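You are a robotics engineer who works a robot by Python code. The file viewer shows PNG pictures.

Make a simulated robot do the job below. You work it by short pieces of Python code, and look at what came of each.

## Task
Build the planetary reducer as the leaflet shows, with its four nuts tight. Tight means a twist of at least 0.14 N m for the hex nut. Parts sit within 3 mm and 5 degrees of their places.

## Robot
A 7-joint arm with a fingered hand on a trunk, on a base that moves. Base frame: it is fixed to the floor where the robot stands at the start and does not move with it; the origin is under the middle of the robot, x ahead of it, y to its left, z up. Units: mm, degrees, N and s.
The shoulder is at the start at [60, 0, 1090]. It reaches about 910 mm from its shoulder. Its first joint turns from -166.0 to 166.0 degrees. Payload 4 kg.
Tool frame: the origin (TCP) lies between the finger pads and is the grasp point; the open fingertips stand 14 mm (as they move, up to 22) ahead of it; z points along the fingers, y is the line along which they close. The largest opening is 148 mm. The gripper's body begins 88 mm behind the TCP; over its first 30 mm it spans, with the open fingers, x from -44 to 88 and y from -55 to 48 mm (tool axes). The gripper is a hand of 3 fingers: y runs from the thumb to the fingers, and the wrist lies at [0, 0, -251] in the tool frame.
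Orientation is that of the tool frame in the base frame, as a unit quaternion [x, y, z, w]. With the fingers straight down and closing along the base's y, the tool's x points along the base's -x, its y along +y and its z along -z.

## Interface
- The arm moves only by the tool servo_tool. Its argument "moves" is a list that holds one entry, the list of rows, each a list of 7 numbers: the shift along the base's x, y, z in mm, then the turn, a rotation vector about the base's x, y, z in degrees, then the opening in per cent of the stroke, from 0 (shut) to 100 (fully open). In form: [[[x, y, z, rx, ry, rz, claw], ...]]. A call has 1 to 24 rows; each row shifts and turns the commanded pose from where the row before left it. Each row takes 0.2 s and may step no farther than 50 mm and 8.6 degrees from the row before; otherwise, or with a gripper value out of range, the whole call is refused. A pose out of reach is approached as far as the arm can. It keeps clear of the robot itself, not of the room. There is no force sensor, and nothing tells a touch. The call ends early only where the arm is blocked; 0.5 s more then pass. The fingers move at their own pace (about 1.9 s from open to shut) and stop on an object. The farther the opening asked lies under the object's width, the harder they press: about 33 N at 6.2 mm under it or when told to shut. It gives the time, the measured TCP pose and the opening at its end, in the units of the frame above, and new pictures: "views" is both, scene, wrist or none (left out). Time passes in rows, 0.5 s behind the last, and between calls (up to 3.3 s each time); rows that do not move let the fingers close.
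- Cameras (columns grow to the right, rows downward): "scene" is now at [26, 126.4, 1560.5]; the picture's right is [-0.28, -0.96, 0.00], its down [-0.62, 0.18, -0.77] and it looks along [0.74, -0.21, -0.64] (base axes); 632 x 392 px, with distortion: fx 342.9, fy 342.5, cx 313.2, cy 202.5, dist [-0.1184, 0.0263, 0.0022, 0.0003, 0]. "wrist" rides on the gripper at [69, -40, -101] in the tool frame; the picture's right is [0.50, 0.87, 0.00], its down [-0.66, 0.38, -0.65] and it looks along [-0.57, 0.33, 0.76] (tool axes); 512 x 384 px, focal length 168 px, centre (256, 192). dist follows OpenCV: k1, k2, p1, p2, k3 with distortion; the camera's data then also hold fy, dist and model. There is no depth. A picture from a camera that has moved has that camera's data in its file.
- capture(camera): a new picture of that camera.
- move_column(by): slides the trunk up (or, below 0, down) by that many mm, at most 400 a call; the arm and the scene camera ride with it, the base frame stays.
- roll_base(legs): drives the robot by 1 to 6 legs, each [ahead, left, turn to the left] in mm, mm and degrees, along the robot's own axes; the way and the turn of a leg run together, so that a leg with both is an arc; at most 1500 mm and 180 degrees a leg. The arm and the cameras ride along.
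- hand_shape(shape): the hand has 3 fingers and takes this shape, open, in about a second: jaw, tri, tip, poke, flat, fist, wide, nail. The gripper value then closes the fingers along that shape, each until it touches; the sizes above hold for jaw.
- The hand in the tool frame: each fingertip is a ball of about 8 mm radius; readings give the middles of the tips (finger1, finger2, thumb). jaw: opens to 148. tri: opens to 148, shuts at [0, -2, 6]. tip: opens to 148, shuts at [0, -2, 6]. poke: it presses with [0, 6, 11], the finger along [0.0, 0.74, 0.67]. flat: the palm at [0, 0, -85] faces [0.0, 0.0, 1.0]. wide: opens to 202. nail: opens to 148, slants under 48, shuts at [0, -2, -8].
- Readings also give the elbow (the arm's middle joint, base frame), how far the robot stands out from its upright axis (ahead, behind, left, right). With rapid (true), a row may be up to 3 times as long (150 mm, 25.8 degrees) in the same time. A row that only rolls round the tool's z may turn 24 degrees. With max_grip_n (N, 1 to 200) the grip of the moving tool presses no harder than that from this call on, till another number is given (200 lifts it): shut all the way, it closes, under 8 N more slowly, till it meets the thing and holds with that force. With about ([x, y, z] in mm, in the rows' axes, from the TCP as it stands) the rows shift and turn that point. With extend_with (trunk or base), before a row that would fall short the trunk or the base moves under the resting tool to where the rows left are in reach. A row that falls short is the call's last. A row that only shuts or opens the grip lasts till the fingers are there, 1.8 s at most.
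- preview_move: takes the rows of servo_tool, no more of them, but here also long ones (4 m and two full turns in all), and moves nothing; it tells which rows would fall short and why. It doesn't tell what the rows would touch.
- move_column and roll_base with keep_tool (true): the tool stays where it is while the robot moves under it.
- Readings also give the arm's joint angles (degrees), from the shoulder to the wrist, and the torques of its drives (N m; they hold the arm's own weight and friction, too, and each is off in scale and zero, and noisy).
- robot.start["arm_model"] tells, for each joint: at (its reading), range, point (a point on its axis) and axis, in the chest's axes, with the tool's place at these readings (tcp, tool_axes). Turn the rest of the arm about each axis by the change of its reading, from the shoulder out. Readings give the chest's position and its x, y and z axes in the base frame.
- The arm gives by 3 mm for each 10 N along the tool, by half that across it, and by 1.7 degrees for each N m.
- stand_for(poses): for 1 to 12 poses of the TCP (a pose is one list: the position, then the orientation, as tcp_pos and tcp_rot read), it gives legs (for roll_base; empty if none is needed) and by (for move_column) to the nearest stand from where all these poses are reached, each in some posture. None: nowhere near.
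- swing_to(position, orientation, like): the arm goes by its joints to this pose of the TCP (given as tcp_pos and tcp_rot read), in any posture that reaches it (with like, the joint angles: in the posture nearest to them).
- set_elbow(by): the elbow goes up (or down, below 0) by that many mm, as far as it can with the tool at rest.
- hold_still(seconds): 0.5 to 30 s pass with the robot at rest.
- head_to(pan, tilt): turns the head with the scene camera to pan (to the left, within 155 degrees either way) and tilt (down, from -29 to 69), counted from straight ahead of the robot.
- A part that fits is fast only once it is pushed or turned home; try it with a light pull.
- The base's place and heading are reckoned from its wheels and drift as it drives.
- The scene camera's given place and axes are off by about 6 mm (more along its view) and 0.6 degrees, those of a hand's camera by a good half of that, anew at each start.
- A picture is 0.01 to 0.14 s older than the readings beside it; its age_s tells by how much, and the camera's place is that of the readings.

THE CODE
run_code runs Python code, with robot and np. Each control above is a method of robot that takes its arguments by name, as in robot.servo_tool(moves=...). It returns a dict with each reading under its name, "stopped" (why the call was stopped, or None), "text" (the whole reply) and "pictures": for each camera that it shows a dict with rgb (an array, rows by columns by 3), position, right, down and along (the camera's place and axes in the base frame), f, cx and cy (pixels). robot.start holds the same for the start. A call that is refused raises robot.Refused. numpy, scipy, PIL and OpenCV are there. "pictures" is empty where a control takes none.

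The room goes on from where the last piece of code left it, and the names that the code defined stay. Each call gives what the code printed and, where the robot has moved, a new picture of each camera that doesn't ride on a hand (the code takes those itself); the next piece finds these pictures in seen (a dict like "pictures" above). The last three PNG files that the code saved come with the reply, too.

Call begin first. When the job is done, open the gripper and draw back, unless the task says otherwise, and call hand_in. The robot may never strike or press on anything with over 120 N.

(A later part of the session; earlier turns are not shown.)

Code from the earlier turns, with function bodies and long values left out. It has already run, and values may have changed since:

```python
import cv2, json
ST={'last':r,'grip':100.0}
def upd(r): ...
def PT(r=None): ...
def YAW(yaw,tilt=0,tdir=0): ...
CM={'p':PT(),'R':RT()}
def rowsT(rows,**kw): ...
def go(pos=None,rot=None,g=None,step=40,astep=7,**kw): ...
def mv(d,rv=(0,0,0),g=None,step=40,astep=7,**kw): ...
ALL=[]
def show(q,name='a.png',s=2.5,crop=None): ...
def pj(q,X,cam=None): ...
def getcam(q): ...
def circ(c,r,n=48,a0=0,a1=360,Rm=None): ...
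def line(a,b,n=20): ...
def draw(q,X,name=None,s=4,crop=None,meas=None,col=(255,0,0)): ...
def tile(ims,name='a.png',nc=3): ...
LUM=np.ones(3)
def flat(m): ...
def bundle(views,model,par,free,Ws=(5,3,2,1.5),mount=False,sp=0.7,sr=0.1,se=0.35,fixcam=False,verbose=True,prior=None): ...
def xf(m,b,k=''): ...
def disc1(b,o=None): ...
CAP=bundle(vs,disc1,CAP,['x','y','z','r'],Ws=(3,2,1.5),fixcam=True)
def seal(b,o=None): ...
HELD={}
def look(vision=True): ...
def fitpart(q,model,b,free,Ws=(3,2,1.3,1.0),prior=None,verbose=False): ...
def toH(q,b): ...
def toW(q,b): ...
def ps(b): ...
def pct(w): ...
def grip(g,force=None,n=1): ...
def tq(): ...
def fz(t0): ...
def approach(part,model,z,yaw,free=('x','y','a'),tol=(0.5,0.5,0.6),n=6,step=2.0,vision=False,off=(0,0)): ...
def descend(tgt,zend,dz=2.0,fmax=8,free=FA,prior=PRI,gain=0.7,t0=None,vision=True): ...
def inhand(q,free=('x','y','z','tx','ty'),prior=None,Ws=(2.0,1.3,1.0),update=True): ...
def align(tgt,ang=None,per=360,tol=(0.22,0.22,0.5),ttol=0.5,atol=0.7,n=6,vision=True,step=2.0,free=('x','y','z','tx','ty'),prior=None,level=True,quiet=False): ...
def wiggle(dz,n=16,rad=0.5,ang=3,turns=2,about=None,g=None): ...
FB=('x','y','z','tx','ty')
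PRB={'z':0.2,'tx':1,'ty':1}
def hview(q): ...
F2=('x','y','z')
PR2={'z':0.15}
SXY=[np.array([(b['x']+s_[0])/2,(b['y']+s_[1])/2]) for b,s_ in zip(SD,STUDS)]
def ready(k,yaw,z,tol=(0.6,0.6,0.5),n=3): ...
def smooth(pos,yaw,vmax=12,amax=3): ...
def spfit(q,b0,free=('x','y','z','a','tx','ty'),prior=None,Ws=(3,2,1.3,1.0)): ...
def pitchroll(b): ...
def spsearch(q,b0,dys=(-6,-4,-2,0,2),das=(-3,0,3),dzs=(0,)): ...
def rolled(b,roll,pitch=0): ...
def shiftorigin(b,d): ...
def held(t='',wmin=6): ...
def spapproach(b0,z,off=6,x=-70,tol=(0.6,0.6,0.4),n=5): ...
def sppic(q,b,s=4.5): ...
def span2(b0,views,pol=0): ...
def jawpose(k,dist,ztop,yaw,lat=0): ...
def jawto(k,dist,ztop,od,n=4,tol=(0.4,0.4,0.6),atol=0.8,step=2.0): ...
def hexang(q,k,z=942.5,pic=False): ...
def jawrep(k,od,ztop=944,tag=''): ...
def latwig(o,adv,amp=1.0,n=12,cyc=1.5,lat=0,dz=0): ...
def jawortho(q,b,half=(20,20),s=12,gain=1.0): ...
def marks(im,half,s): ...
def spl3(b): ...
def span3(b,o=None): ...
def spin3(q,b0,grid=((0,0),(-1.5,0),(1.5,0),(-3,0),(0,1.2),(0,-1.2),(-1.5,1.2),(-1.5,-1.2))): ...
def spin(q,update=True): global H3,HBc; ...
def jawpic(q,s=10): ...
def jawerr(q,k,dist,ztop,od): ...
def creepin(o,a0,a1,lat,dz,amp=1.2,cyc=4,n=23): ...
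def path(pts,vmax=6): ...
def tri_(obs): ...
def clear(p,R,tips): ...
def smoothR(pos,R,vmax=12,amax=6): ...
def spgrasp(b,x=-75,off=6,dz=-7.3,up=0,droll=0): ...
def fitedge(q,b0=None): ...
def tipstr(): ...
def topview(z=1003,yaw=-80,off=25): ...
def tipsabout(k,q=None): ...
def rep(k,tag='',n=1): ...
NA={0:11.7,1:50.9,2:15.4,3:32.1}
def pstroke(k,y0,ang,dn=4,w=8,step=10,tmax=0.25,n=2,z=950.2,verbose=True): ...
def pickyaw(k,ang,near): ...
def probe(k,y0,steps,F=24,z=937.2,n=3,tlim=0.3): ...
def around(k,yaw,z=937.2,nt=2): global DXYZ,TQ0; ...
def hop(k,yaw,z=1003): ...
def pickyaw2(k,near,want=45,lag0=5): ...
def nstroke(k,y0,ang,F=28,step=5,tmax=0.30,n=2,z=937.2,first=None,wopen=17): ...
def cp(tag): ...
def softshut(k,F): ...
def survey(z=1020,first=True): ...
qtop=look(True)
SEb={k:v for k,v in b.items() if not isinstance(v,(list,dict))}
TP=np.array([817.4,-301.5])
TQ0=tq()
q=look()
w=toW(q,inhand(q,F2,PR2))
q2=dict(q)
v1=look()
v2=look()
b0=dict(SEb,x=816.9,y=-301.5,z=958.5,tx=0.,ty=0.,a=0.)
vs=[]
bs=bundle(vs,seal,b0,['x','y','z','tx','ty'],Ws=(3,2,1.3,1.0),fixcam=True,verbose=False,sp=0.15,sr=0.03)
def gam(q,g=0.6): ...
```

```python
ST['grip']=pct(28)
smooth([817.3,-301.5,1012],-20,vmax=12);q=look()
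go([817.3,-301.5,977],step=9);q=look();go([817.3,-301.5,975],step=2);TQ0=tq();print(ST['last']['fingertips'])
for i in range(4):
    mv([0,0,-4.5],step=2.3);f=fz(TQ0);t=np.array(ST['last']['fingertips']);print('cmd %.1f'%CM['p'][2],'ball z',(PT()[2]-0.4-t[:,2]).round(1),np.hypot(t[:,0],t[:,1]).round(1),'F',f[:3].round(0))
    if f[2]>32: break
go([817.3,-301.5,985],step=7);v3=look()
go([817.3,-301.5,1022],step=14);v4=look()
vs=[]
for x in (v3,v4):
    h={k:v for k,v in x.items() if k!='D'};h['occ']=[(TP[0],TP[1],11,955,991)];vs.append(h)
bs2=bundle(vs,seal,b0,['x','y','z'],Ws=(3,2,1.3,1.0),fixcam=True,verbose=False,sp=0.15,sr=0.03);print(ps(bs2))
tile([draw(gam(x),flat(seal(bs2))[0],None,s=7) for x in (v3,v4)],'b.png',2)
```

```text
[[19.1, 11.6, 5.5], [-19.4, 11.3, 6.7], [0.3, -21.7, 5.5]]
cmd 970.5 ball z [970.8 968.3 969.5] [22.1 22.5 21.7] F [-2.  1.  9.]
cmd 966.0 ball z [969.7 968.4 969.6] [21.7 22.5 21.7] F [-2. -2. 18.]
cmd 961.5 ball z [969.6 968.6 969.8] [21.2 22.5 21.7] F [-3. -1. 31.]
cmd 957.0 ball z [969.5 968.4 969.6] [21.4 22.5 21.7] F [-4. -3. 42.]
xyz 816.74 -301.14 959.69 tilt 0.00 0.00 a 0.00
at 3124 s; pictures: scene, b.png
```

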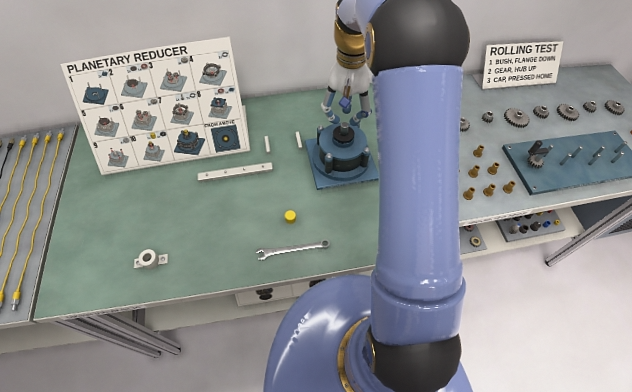

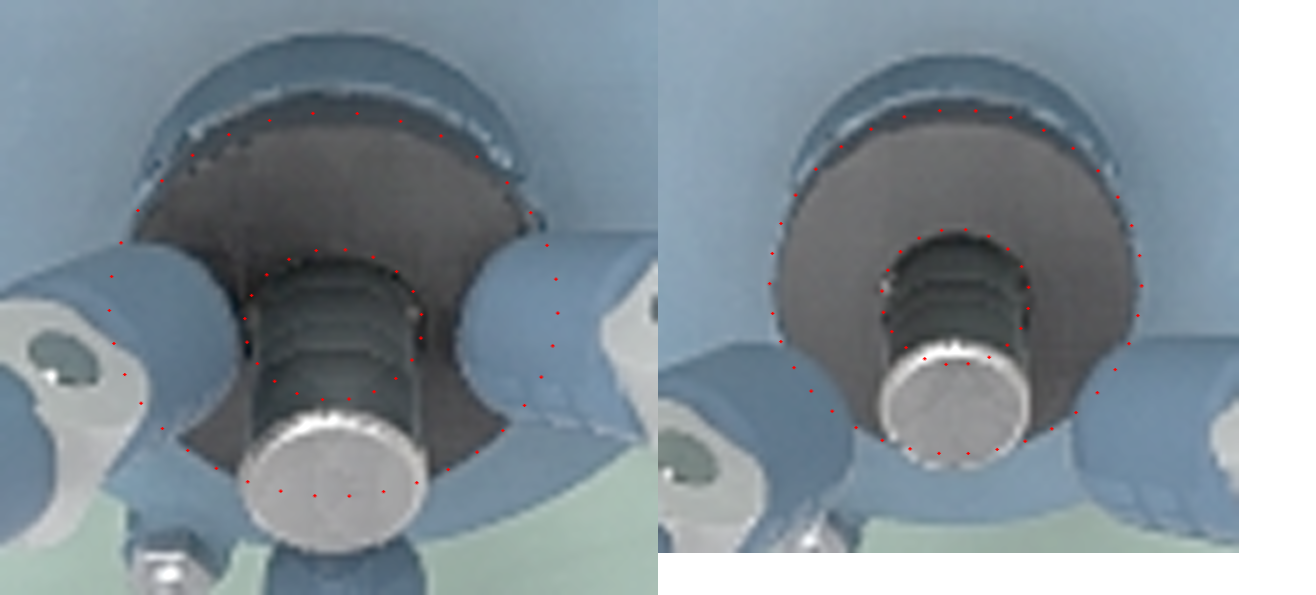

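```python
CAPb={k:v for k,v in CAP.items() if k in('x','y','z','r','pol')};print({k:(np.round(v,2)) for k,v in CAPb.items()})
go([817.3,-301.5,1035],step=14);ST['grip']=pct(44)
smooth([690,-170,1020],-45,vmax=30);smooth([658.7,-139.9,910],-45,vmax=22)
q,b=approach(CAPb,disc1,888,-45,free=('x','y'),tol=(1,1,1.5),n=1,step=5,vision=True);qs1=q
q,b=approach(b,disc1,870,-45,free=('x','y'),tol=(0.6,0.6,0.8),n=3,vision=False)
tile([draw(q,flat(disc1(b))[0],None,s=2,crop=(0,0,512,384))],'b.png',1)
```

```text
{'x': np.float64(658.73), 'y': np.float64(-139.86), 'z': np.float64(871.49), 'r': np.float64(13.05), 'pol': array([-1. , -0.7,  1. ])}
 approach 1 err [-0.78 -0.41 -0.6 ] [ 0.18  0.01 -0.09] xyz 658.42 -139.88 871.49 tilt 0.00 0.00 a 0.00
 approach 3 err [0.56 0.81 0.74] [ 0.17  0.04 -0.06] xyz 658.07 -140.65 871.49 tilt 0.00 0.00 a 0.00
at 3134 s; pictures: scene, b.png
```

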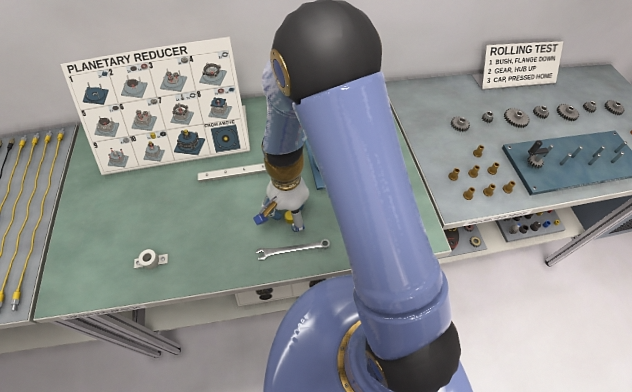

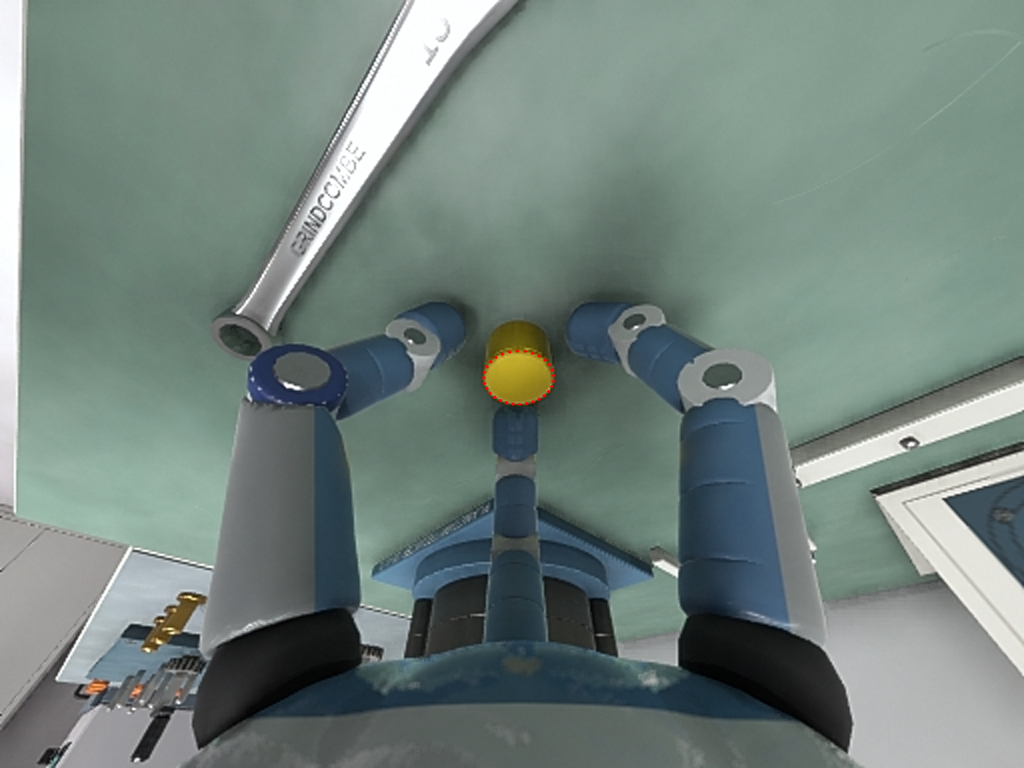

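```python
def capm(b,o=None): return xf([circ([0,0,0],13.05,30)+(np.array([-1,-0.7,1.]),'c')],b)
def capfull(b): return np.vstack([flat(capm(b))[0],flat(xf([circ([0,0,-22.3],13.05,30)+(0*LUM,'c')],b))[0]])
mv([0.4,0.5,0],step=2)
grip(pct(32),200,1);grip(0,6,2);grip(0,10,1)
q=look(False);b=fitpart(q,disc1,b,['x','y']);cb=dict(x=b['x'],y=b['y'],z=b['z'],a=0.,tx=0.,ty=0.)
HELD.clear();HELD.update(b=toH(q,cb),cyl=[(13.5,-22.3,0)],model=capm);print(ps(HELD['b']));qg=q
mv([0,0,15],step=5);q=look(False);hb=inhand(q,FB,PRB);print(ps(hb));held('up',15);qu=q
smooth([670,-155,960],-45,vmax=22);smooth([760,-240,1045],-45,vmax=25);smooth([817,-301,1028],-45,vmax=20);held('over',15)
q=look();hb=inhand(q,FB,PRB);print(ps(hb))
tile([draw(hview(x),capfull(hb),None,s=7,crop=(215,140,300,225)) for x in (qg,qu,q)],'b.png',3)
```

```text
grip 31.0 [[20.1, 10.7, 6.5], [-20.6, 11.7, 5.8], [-0.1, -24.6, 6.1]]
grip 22.2 [[15.4, 8.6, 6.3], [-16.5, 8.6, 5.9], [0.1, -18.8, 5.6]]
grip 23.3 [[15.7, 9.1, 4.3], [-15.4, 8.4, 4.9], [-1.0, -19.7, 5.0]]
xyz -0.13 -0.61 2.26 tilt 0.13 0.12 a 44.99
xyz -0.09 -0.68 2.26 tilt 0.12 -0.17 a 44.99
up 23.3 [ 658. -140.  886.]
over 23.3 [ 817. -301. 1028.]
xyz 0.10 -0.64 2.25 tilt 0.21 -0.09 a 44.99
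at 3143 s; pictures: scene, b.png
```

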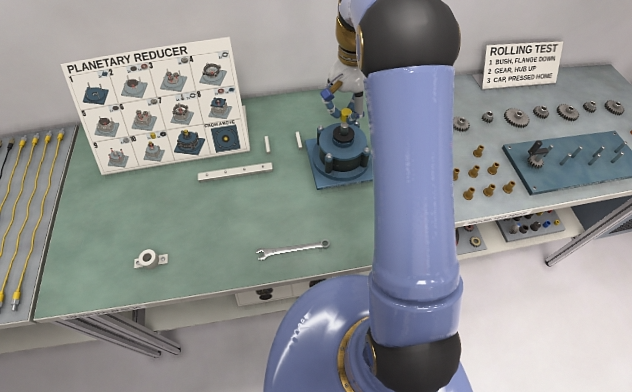

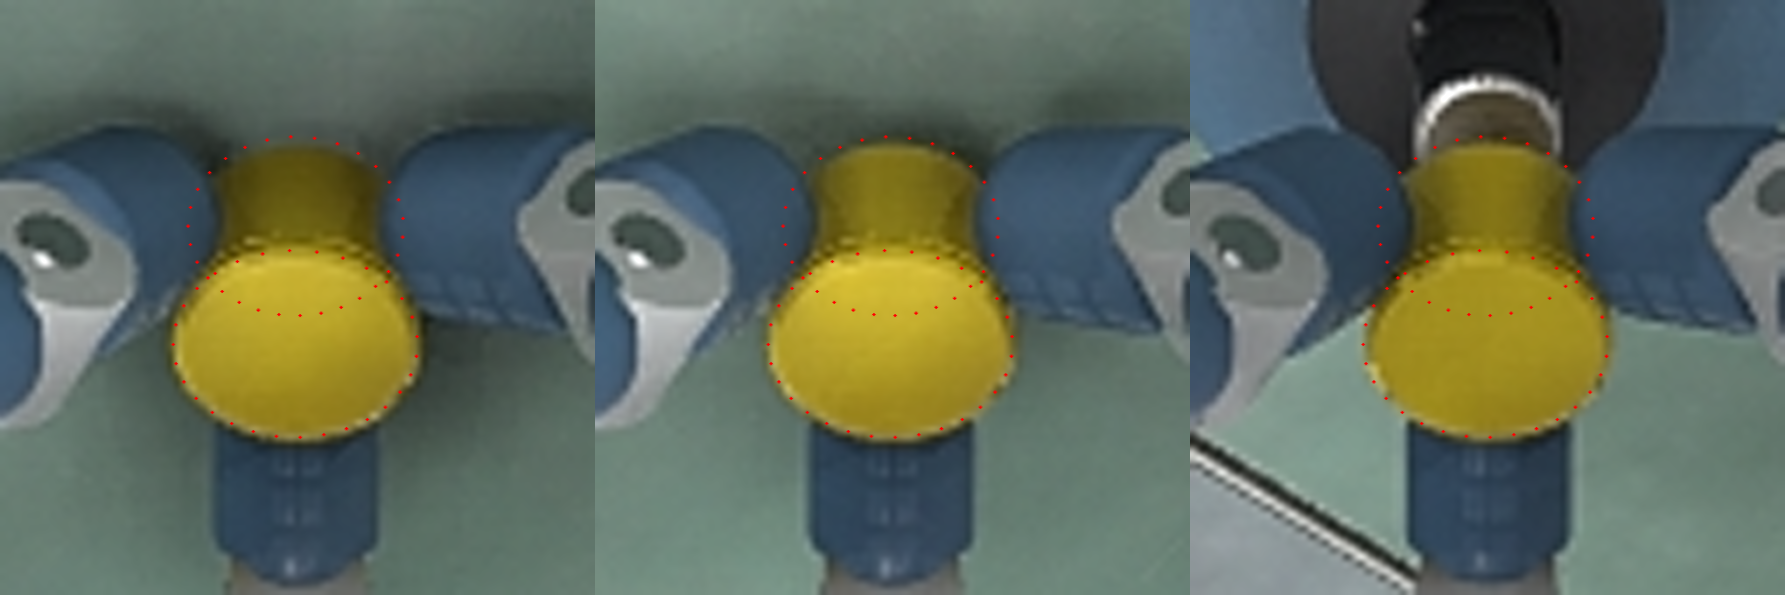

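```python
def shm(b,o):
    "silhouette of the shaft's sides and far rim of its top"
    d=np.array([b['x']-o[0],b['y']-o[1],0.]);D=np.linalg.norm(d);d/=D;n=np.array([-d[1],d[0],0]);s=b['r']/D;c=np.sqrt(1-s*s);C=np.array([b['x'],b['y'],0]);a=np.degrees(np.arctan2(d[1],d[0]))
    out=[line(C+b['r']*(sg*c*n-s*d)+[0,0,975],C+b['r']*(sg*c*n-s*d)+[0,0,988],8)+(0*LUM,'s') for sg in(1,-1)]
    return out+[circ([b['x'],b['y'],b['z']],b['rt'],14,a+110,a+250)+(0*LUM,'t'),circ([b['x'],b['y'],b['z']-1.0],b['r'],14,a-75,a+75)+(0*LUM,'f')]
vv=[x for x in ALL if x['cam']=='wrist' and x['r']['clock'] in (3014.5,3036.9)][-2:]+[v1,v2,v4,qtop]
vs=[{k:v for k,v in x.items() if k!='D'} for x in vv]
sb=bundle(vs,shm,dict(x=817.3,y=-301.5,z=990.6,r=9.9,rt=8.6),['x','y','z','r'],Ws=(1.6,1.2,1.0),fixcam=True,verbose=False,sp=0.15,sr=0.03);print({k:round(float(v),2) for k,v in sb.items()})
tile([draw(x,flat(shm(sb,getcam(x)[0]))[0],None,s=7) for x in vv],'c.png',3)
q,w=align([*TP,1016.5],None,tol=(0.35,0.35,0.9),ttol=1.0,n=3,free=F2,prior=PR2,quiet=True)
```

```text
{'x': 817.35, 'y': -301.47, 'z': 990.38, 'r': 9.53, 'rt': 8.6}
 al 1 err [ 0.22 -0.29  0.15] rot [-0.53  0.45  0.  ] | hand xyz 0.18 -0.65 2.23 tilt 0.21 -0.09 a 44.99
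at 3145 s; pictures: scene, c.png
```

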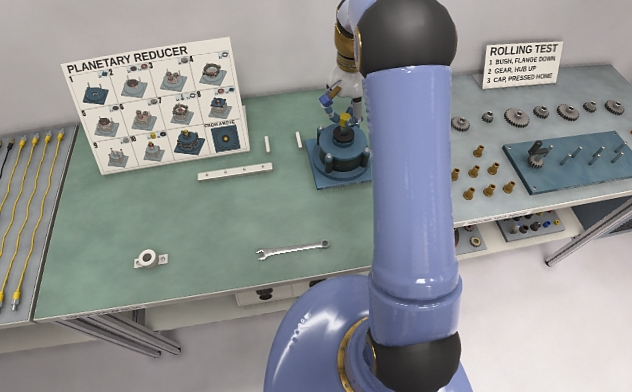

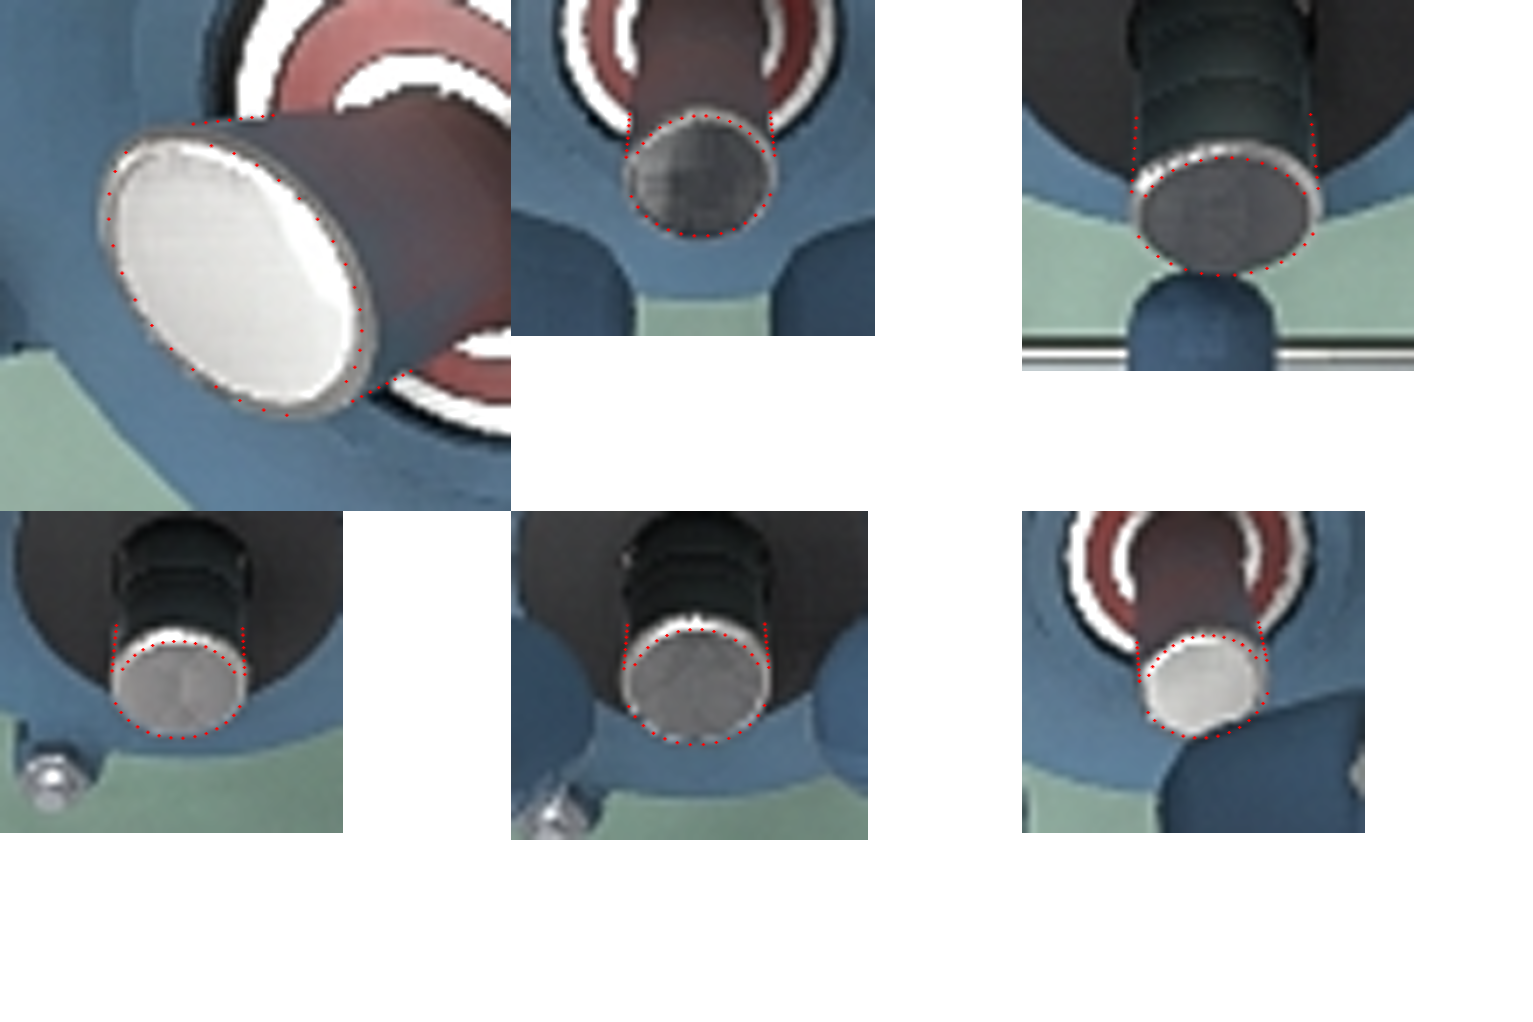

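```python
TQ0=tq()
mv([0.15,-0.2,-3],step=1.5);wiggle(-5,n=12,rad=0.6,ang=2,turns=2)
q=look();w=toW(q,inhand(q,F2,PR2));f=fz(TQ0);print(ps(w),'hand z %.2f'%HELD['b']['z'],f[:3].round(1))
if f[2]<5: q,w,f=descend(TP,990,dz=4,fmax=7,free=F2,prior=PR2,t0=TQ0,gain=0.4)
tile([draw(q,capfull(w),None,s=7,crop=(200,110,315,225))],'b.png',1)
```

```text
xyz 817.62 -300.96 1009.21 tilt 0.40 -0.26 a 0.04 hand z 2.22 [-1.8 -0.2  0.3]
   xyz 818.06 -301.30 1004.66 tilt 0.47 -0.31 a 0.05 | hand z 2.20 F [-0.3 -0.2  0.4]
   xyz 817.72 -300.76 999.97 tilt 0.39 -0.31 a 0.13 | hand z 2.20 F [-0.5  0.   0.2]
   xyz 816.87 -300.67 995.76 tilt 0.46 -0.23 a 0.14 | hand z 2.19 F [-0.7 -0.4  1.1]
   xyz 817.23 -300.76 992.51 tilt 0.44 -0.25 a 0.07 | hand z 2.20 F [-1.5  0.1  0.4]
   xyz 817.60 -301.66 992.07 tilt 0.44 -0.34 a 0.11 | hand z 2.21 F [-0.5  0.   5.2]
   xyz 818.05 -302.29 991.51 tilt 0.42 -0.39 a 0.15 | hand z 2.22 F [-0.7 -0.4  9.6]
at 3157 s; pictures: scene, b.png
```

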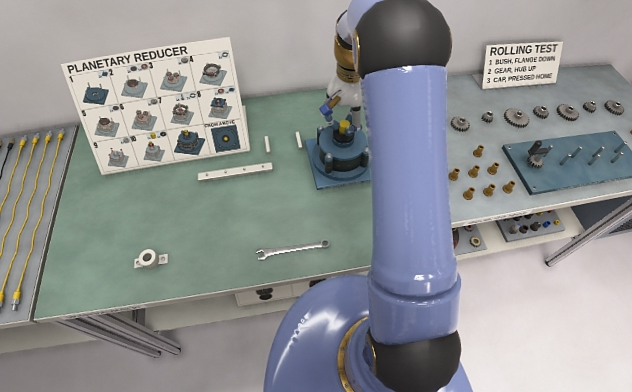

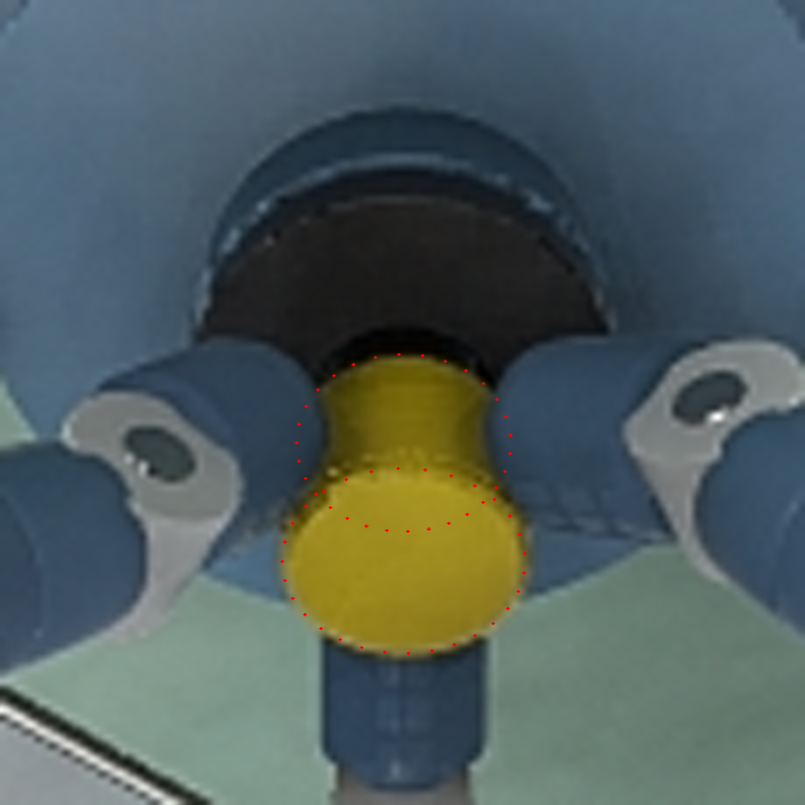

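```python
rowsT([[0,0,1.5,0,0,0,pct(40)],[0,0,1,0,0,0,pct(40)]],max_grip_n=200);HELD.clear()
go([817.4,-301.5,1016],step=9);c1=look();cb1=fitpart(c1,capm,dict(x=817.4,y=-301.5,z=992.3,a=0.,tx=0.,ty=0.),['x','y','z'],Ws=(2,1.3,1),prior={'x':0.3,'y':0.3});print(ps(cb1))
grip(pct(3),200,1)
go([817.4,-301.5,1008.5],step=4);TQ0=tq()
for i in range(3):
    mv([0,0,-4],step=2);f=fz(TQ0);t=np.array(ST['last']['fingertips']);print('cmd %.1f'%CM['p'][2],'ball z',(PT()[2]-0.4-t[:,2]).round(1),np.hypot(t[:,0],t[:,1]).round(1),'F',f[:3].round(0))
    if f[2]>20: break
go([817.4,-301.5,1040],step=10,g=pct(3));c2=look();cb2=fitpart(c2,capm,cb1,['x','y','z'],Ws=(2,1.3,1),prior={'x':0.3,'y':0.3});print(ps(cb2))
tile([draw(x,capfull(b_),None,s=6,crop=(200,90,315,205)) for x,b_ in ((c1,cb1),(c2,cb2))],'b.png',2)
survey(1035)
```

```text
xyz 817.41 -301.52 992.66 tilt 0.00 0.00 a 0.00
grip 4.3 [[6.0, 2.7, 5.0], [-5.5, 2.8, 4.1], [-0.4, -7.9, 5.2]]
cmd 1004.5 ball z [1001.8 1002.7 1002.3] [8.4 9.2 9. ] F [-2.  0.  9.]
cmd 1000.5 ball z [1002.4 1002.7 1002.3] [9.9 9.2 9. ] F [-6.  1. 14.]
cmd 996.5 ball z [1001.5 1001.  1001.8] [6.6 5.9 6.8] F [-6. -1. 20.]
xyz 817.46 -301.40 992.97 tilt 0.00 0.00 a 0.00
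nut 0 a 4.7 back from stop 4.2 s 15 t 3168.5
nut 1 a 31.7 back from stop 5.4 s 21 t 3168.5
nut 2 a 50.3 back from stop 2.8 s 20 t 3169.9
nut 3 a 16.5 back from stop 0.0 s 16 t 3169.9
at 3170 s; pictures: scene, b.png, c.png
```

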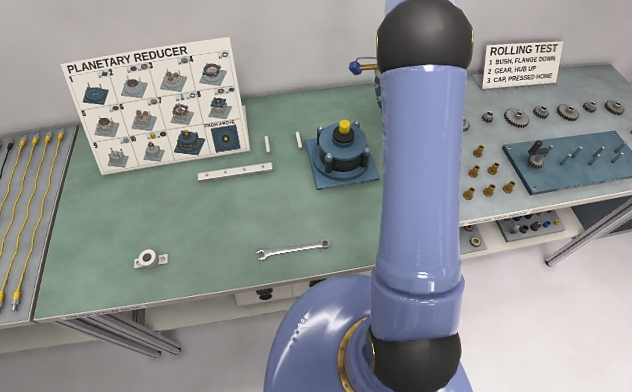

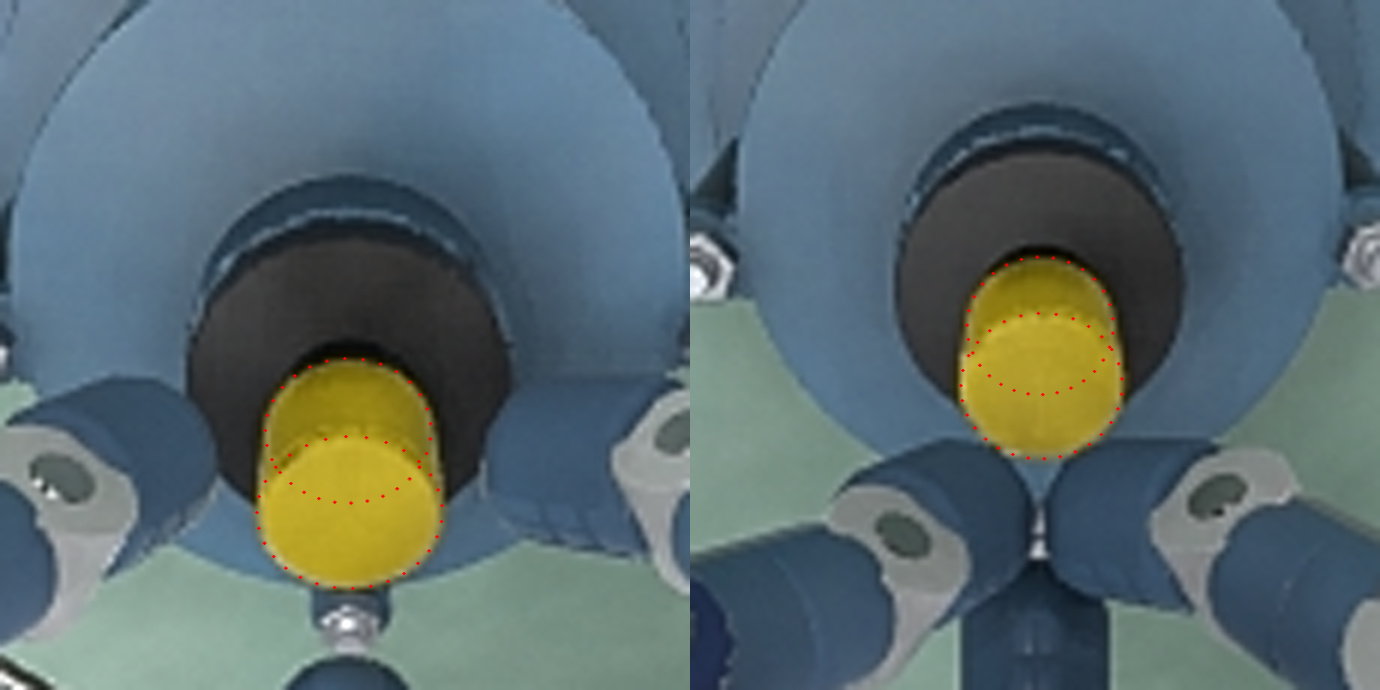

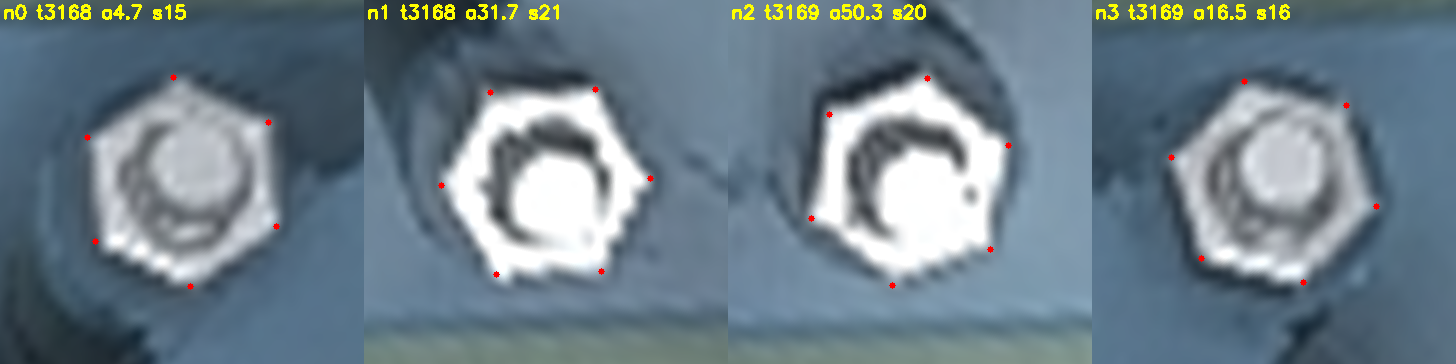

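```python
smooth([680,-330,1035],-76,vmax=30);smooth([672,-285,892],-76,vmax=22);sv=look(False)
def sideview(x,c,half=(85,60),s=6):
    o=getcam(x)[0];d=np.array(c,float)-o;f=d/np.linalg.norm(d);r_=np.cross(f,[0,0,1]);r_/=np.linalg.norm(r_);up=np.cross(r_,f)
    A,B=np.meshgrid((np.arange(2*half[0]*s)-half[0]*s)/s,-(np.arange(2*half[1]*s)-half[1]*s)/s);X=np.array(c,float)+A[...,None]*r_+B[...,None]*up
    m=pj(x,X).astype(np.float32);return cv2.remap(gam(x,0.7)['rgb'],m[...,0],m[...,1],cv2.INTER_CUBIC)
tile([sideview(sv,(817,-301.5,950))],'b.png',1);show(sv,'c.png',2)
```

```text
at 3175 s; pictures: scene, b.png, c.png
```

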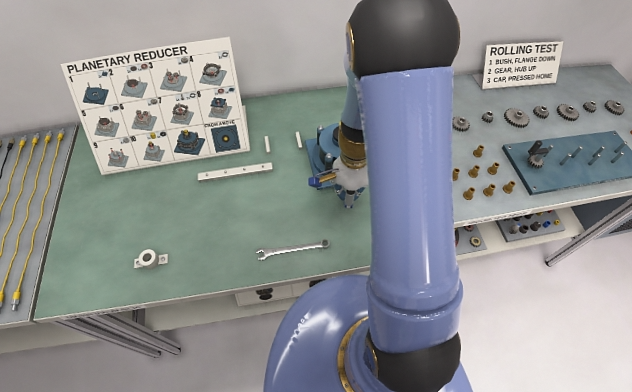

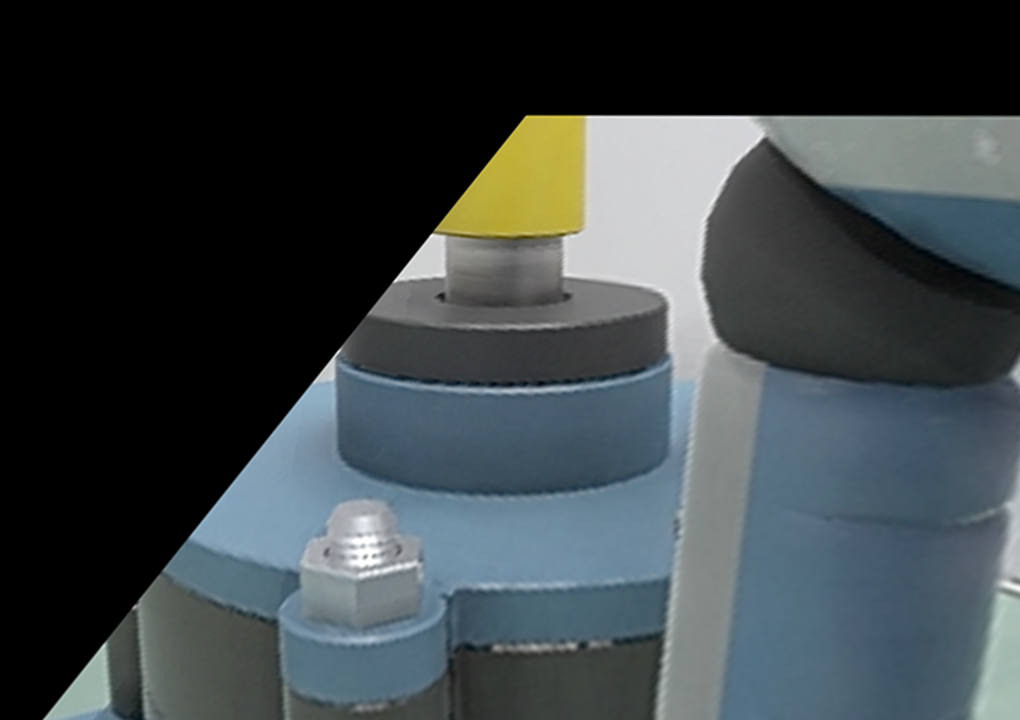

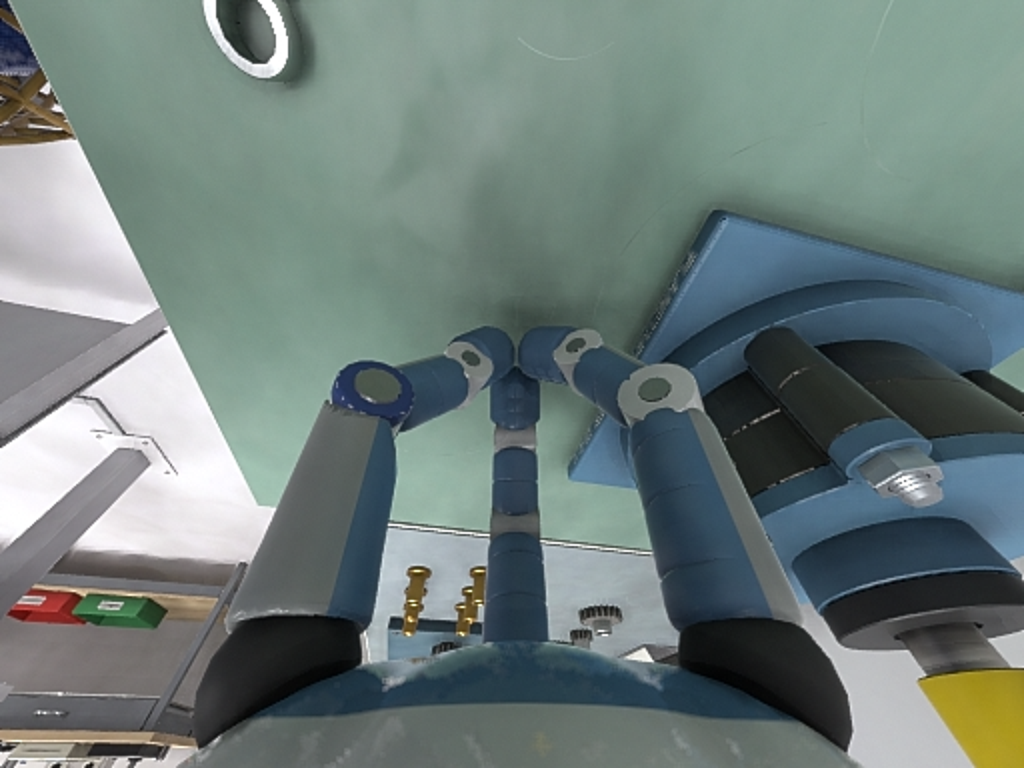

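```python
smooth([672,-285,1030],-100,vmax=30)
upd(robot.hand_shape(shape='nail'));ST['grip']=100;grip(pct(20),200,1)
def hop2(k,yaw,z=1012):
    if CM['p'][2]<z-5: go([CM['p'][0],CM['p'][1],z],step=18)
    ST['grip']=pct(20);smooth([*SXY[k],z],yaw,vmax=35);q=look(True);go([*SXY[k],945],YAW(yaw),step=14)
PICS=[];RES={}
NA[1]=30;hop2(1,-124.5);RES[1]=nstroke(1,-124.5,10,F=24,step=2.5,z=937.6,tmax=0.24,wopen=16)
NA[3]=17;hop2(3,-141.5);RES[3]=nstroke(3,-141.5,14,F=24,step=3.5,z=937.7,tmax=0.24,wopen=16)
go([CM['p'][0],CM['p'][1],975],step=15)
```

```text
grip 17.8 [[12.2, 7.2, -10.1], [-12.2, 6.4, -9.9], [0.4, -17.0, -9.0]]
around [-0.27 -0.24 -0.4 ] t 3185.7
 before a 32.3 z 942.08 lag 6.8 sc 23
 F10 yaw -124 T7 0.062 w 6.8 r [ 9.7 12.6 14.1] z [947.9 948.7 948.7] off [-1.6  0.8] F [-1. -0.  2.] t 3187.2
 nut 1: hand turned 0 nut turned -5.2 (mod 60) a 37.5 z 942.60 sc 11 peak 0.00 t 3188
around [ 0.2  -0.46 -0.11] t 3195.7
 before a 15.1 z 943.11 lag 6.6 sc 24
 F10 yaw -141 T7 0.062 w 8.0 r [11.1 12.4 11.1] z [945.6 945.8 947.5] off [-0.1  0.2] F [ 0. -1.  2.] t 3197.1
shut yaw -141 T7 0.042 w 8.1 r [11.  12.7 11.3] z [945.5 945.3 947.4] off [-0.2  0.4] F [-0. -1.  1.] t 3197.8
 yaw -145 T7 0.142 w 7.8 r [12.6 12.9 11.4] z [945.4 945.4 947.5] off [-0.4  0.4] F [-2. -1.  1.] t 3199.0
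 yaw -148 T7 0.152 w 7.1 r [12.6 13.  11.5] z [945.6 945.6 946.1] off [-0.5  0.4] F [-4.  0.  2.] t 3200.2
 yaw -152 T7 0.162 w 7.1 r [12.9 13.9 11.5] z [946.7 946.5 946.2] off [-0.4  0.4] F [-5.  1.  4.] t 3201.2
 yaw -155 T7 0.247 w 6.9 r [12.2 13.  11.8] z [945.1 945.4 946.1] off [0.2 0.7] F [-3. -1.  2.] t 3202.5
 nut 3: hand turned 14 nut turned -5.5 (mod 60) a 20.5 z 942.61 sc 12 peak 0.25 t 3204
at 3205 s; pictures: scene, a.png
```

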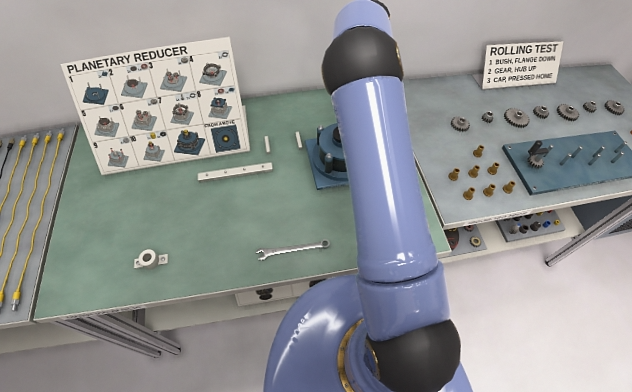

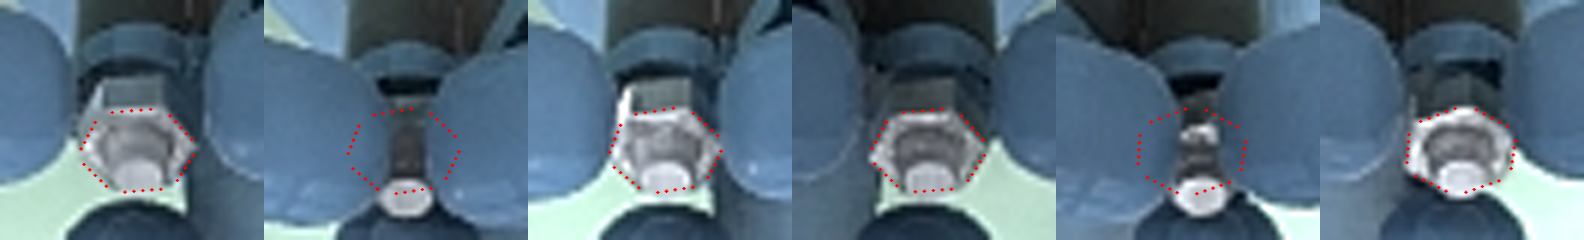

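```python
NA[1]=31;hop2(1,-124.5);RES[1]=nstroke(1,-124.5,11,F=24,step=2.75,z=937.0,tmax=0.24,wopen=16)
if RES[1]>0.2:
    NA[0]=3;hop2(0,-94.5);RES[0]=nstroke(0,-94.5,11,F=21,step=3.7,z=937.6,tmax=0.22,wopen=16)
    if RES[0]>0.19:
        NA[2]=49;hop2(2,-108);RES[2]=nstroke(2,-108,16,F=24,step=4,z=937.4,tmax=0.24,wopen=16)
print(RES)
```

```text
around [ 0.09 -0.08 -0.5 ] t 3211.6
 before a 32.5 z 942.63 lag 7.0 sc 22
 F10 yaw -124 T7 0.032 w 8.7 r [11.4 12.6 12.2] z [946.5 946.2 946.7] off [ 0.  -0.3] F [ 1. -1.  1.] t 3213.1
shut yaw -124 T7 0.072 w 8.7 r [11.3 12.5 12.4] z [946.4 946.1 946.6] off [-0.  -0.1] F [ 0. -1.  1.] t 3213.8
 yaw -127 T7 0.127 w 7.8 r [13.4 11.2 13.4] z [944.7 944.8 945.3] off [0.4 1.2] F [-0. -0.  1.] t 3215.0
 yaw -130 T7 0.147 w 7.7 r [13.2 11.3 13.6] z [944.7 944.8 945.3] off [0.3 1.2] F [ 2. -1.  1.] t 3216.0
 yaw -133 T7 0.147 w 7.7 r [13.3 11.2 13.5] z [944.6 944.9 945.3] off [0.4 1.2] F [ 1. -0.  1.] t 3217.0
 yaw -135 T7 0.202 w 7.3 r [13.  11.  13.6] z [944.8 944.5 945.4] off [0.2 1.1] F [-1. -2.  1.] t 3218.0
 nut 1: hand turned 11 nut turned 8.1 (mod 60) a 24.4 z 942.88 sc 12 peak 0.20 t 3219
around [ 0.14  0.07 -0.27] t 3227.7
 before a 3.9 z 941.83 lag 8.4 sc 18
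 F10 yaw -94 T7 0.052 w 3.7 r [ 9.2 10.7  6.9] z [949.  949.5 951.3] off [ 0.6 -1.2] F [-0. -0.  5.] t 3229.0
 nut 0: hand turned 0 nut turned -0.4 (mod 60) a 4.3 z 941.78 sc 22 peak 0.00 t 3231
{1: np.float64(0.20199999999999999), 3: np.float64(0.247), 0: 0}
at 3231 s; pictures: scene, a.png
```

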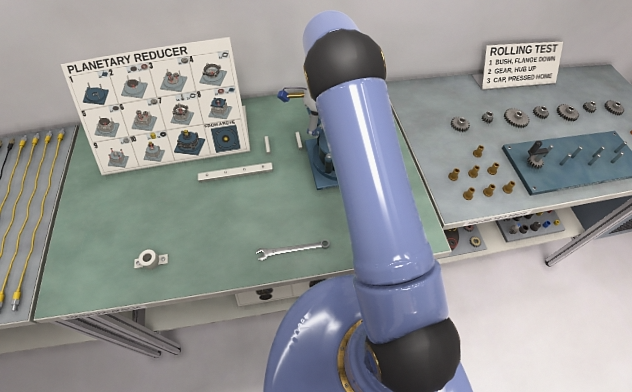

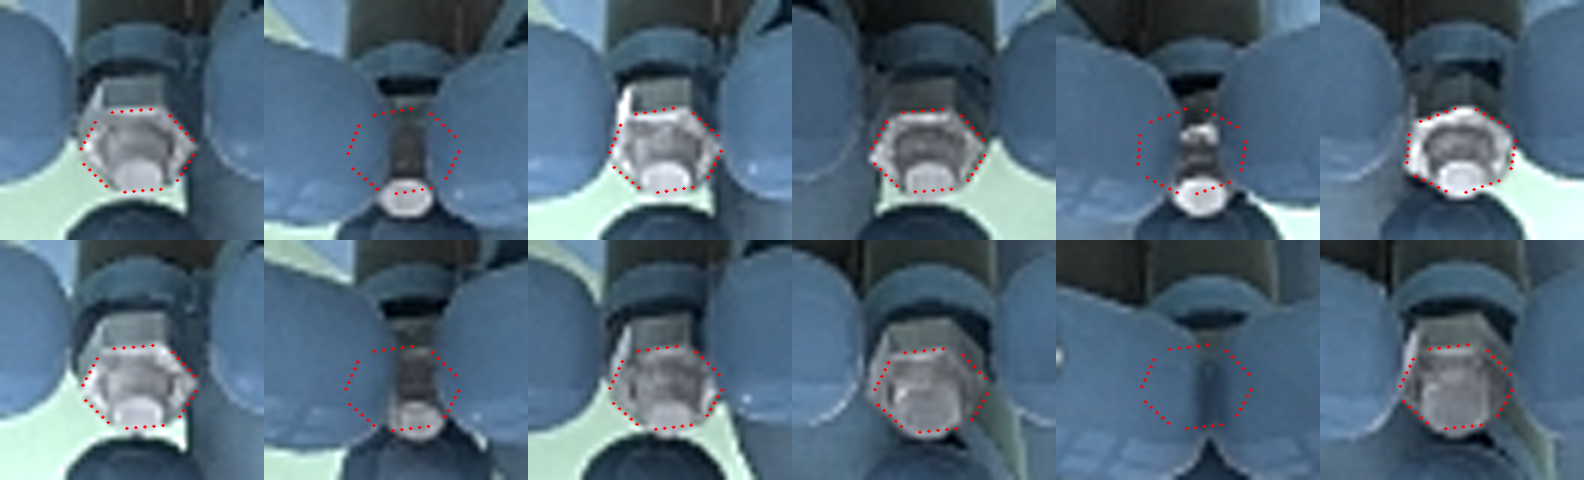

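```python
def softshut(k,F):
    rowsT([[0,0,0,0,0,0,0]]*2,max_grip_n=7);t7,r,zz=rep(k,' F7')
    if r.mean()<10.3 or zz.max()>948.8: return t7,r*0,zz
    rowsT([[0,0,0,0,0,0,0]],max_grip_n=F);return rep(k,'shut')
for i,zz_ in enumerate((937.1,937.5,936.8)):
    go(None,None,g=pct(20));NA[0]=3
    RES[0]=nstroke(0,-97.5,11,F=21,step=3.7,z=zz_,tmax=0.22,wopen=16)
    if RES[0]>0.19: break
print(RES)
```

```text
around [ 0.52 -0.61  0.5 ] t 3233.9
 before a 2.4 z 941.81 lag 9.9 sc 13
 F7 yaw -97 T7 0.022 w 4.9 r [10.6 11.9 11.2] z [943.7 943.6 943.6] off [-0. -0.] F [-2. -1.  3.] t 3235.1
shut yaw -97 T7 0.072 w 4.1 r [10.6 11.8 11.4] z [943.8 943.7 943.7] off [-0.1  0.1] F [ 1. -1.  3.] t 3235.8
 yaw -101 T7 0.162 w 4.0 r [10.4 11.4 11.3] z [943.9 943.8 943.8] off [-0.2 -0.1] F [ 1. -2.  3.] t 3236.8
 yaw -104 T7 0.177 w 3.5 r [12.2 12.4 11.2] z [943.9 944.1 944. ] off [-0.3 -0.3] F [ 2. -2.  4.] t 3237.8
 yaw -108 T7 0.152 w 3.5 r [12.2 12.4 11.2] z [943.9 944.1 944. ] off [-0.3 -0.3] F [-2. -2.  3.] t 3238.9
 nut 0: hand turned 11 nut turned 3.3 (mod 60) a 59.1 z 942.01 sc 13 peak 0.18 t 3241
around [ 0.22 -0.91  0.44] t 3244.0
 before a 0.6 z 942.11 lag 8.1 sc 20
 F7 yaw -98 T7 0.102 w 5.1 r [ 6.9 12.6 13.4] z [949.5 948.  949.4] off [-2.4  0.6] F [-1. -1.  7.] t 3245.3
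 nut 0: hand turned 0 nut turned -2.3 (mod 60) a 2.9 z 942.01 sc 9 peak 0.00 t 3247
around [-0.14 -0.03 -0.21] t 3249.4
 before a 11.8 z 941.88 lag 19.3 sc 17
 F7 yaw -97 T7 0.062 w 4.5 r [13.2 11.2 11.1] z [947.2 945.9 946.5] off [0.9 0.4] F [-1.  1.  6.] t 3250.7
shut yaw -97 T7 0.122 w 4.0 r [12.6 10.9 11.9] z [949.5 948.2 948.8] off [0.1 0.8] F [-1.  1.  8.] t 3251.4
 nut 0: hand turned 0 nut turned 8.9 (mod 60) a 2.9 z 941.85 sc 9 peak 0.00 t 3253
{1: np.float64(0.20199999999999999), 3: np.float64(0.247), 0: 0}
at 3253 s; pictures: scene, a.png
```

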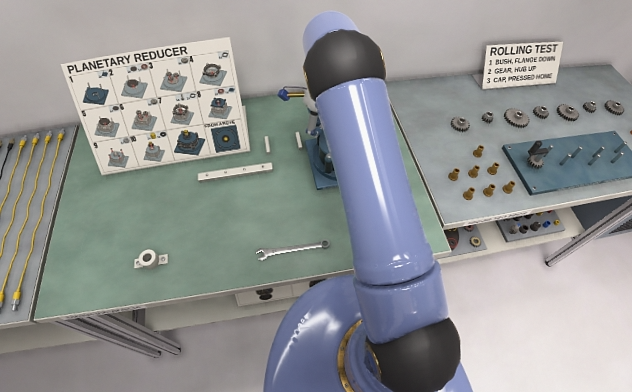

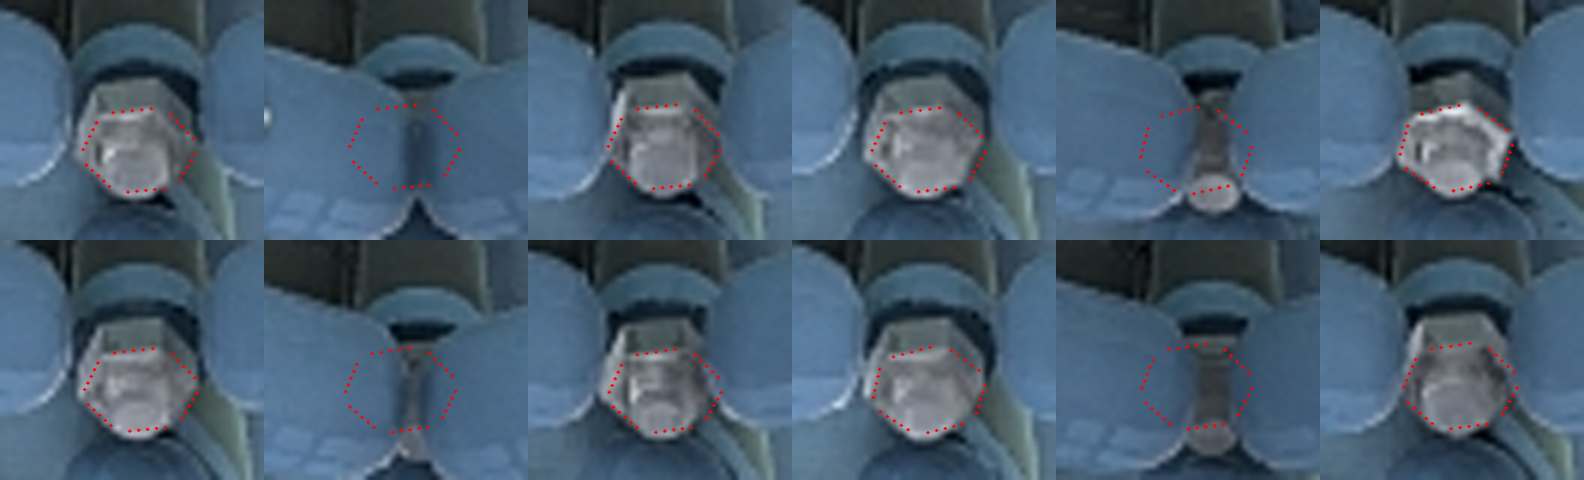

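```python
def softshut(k,F):
    rowsT([[0,0,0,0,0,0,0]]*2,max_grip_n=10);t7,r,zz=rep(k,' F10')
    if r.mean()<10.3 or zz.max()>948.8: return t7,r*0,zz
    rowsT([[0,0,0,0,0,0,0]],max_grip_n=F);return rep(k,'shut')
def around(k,yaw,z=937.2,nt=2):
    global DXYZ,TQ0
    q,e=ready(k,yaw,z,tol=(0.5,0.5,0.4),n=5);DXYZ=CM['p']-PT();TQ0=tq();TQ0[6]=0.008;print('around',e.round(2),'t',ST['last']['clock']);return q
for i,zz_ in enumerate((937.9,938.3)):
    go(None,None,g=pct(20));NA[0]=3
    RES[0]=nstroke(0,-98,11,F=21,step=3.7,z=zz_,tmax=0.22,wopen=16)
    if RES[0]>0.19: break
print(RES)
```

```text
around [-0.34  0.13  0.03] t 3254.3
 before a 58.0 z 942.31 lag 6.0 sc 17
 F10 yaw -98 T7 0.052 w 5.6 r [12.9 11.7 10.6] z [946.3 946.3 947.3] off [1.2 0.2] F [ 0. -0.  4.] t 3255.6
shut yaw -98 T7 0.012 w 5.8 r [10.3 12.5  8.3] z [949.2 948.  948.6] off [ 1.4 -0.3] F [ 1. -2.  6.] t 3256.2
 nut 0: hand turned 0 nut turned 2.6 (mod 60) a 55.4 z 941.75 sc 12 peak 0.00 t 3258
around [-0.12  0.05 -0.38] t 3259.0
 before a 0.6 z 941.88 lag 8.6 sc 18
 F10 yaw -98 T7 0.032 w 4.0 r [ 8.7 10.1  9.7] z [950.2 949.8 950.4] off [-0.2  0.2] F [ 2. -0.  4.] t 3260.7
 nut 0: hand turned 0 nut turned 2.6 (mod 60) a 58.0 z 942.59 sc 9 peak 0.00 t 3262
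{1: np.float64(0.20199999999999999), 3: np.float64(0.247), 0: 0}
at 3262 s; pictures: scene, a.png
```

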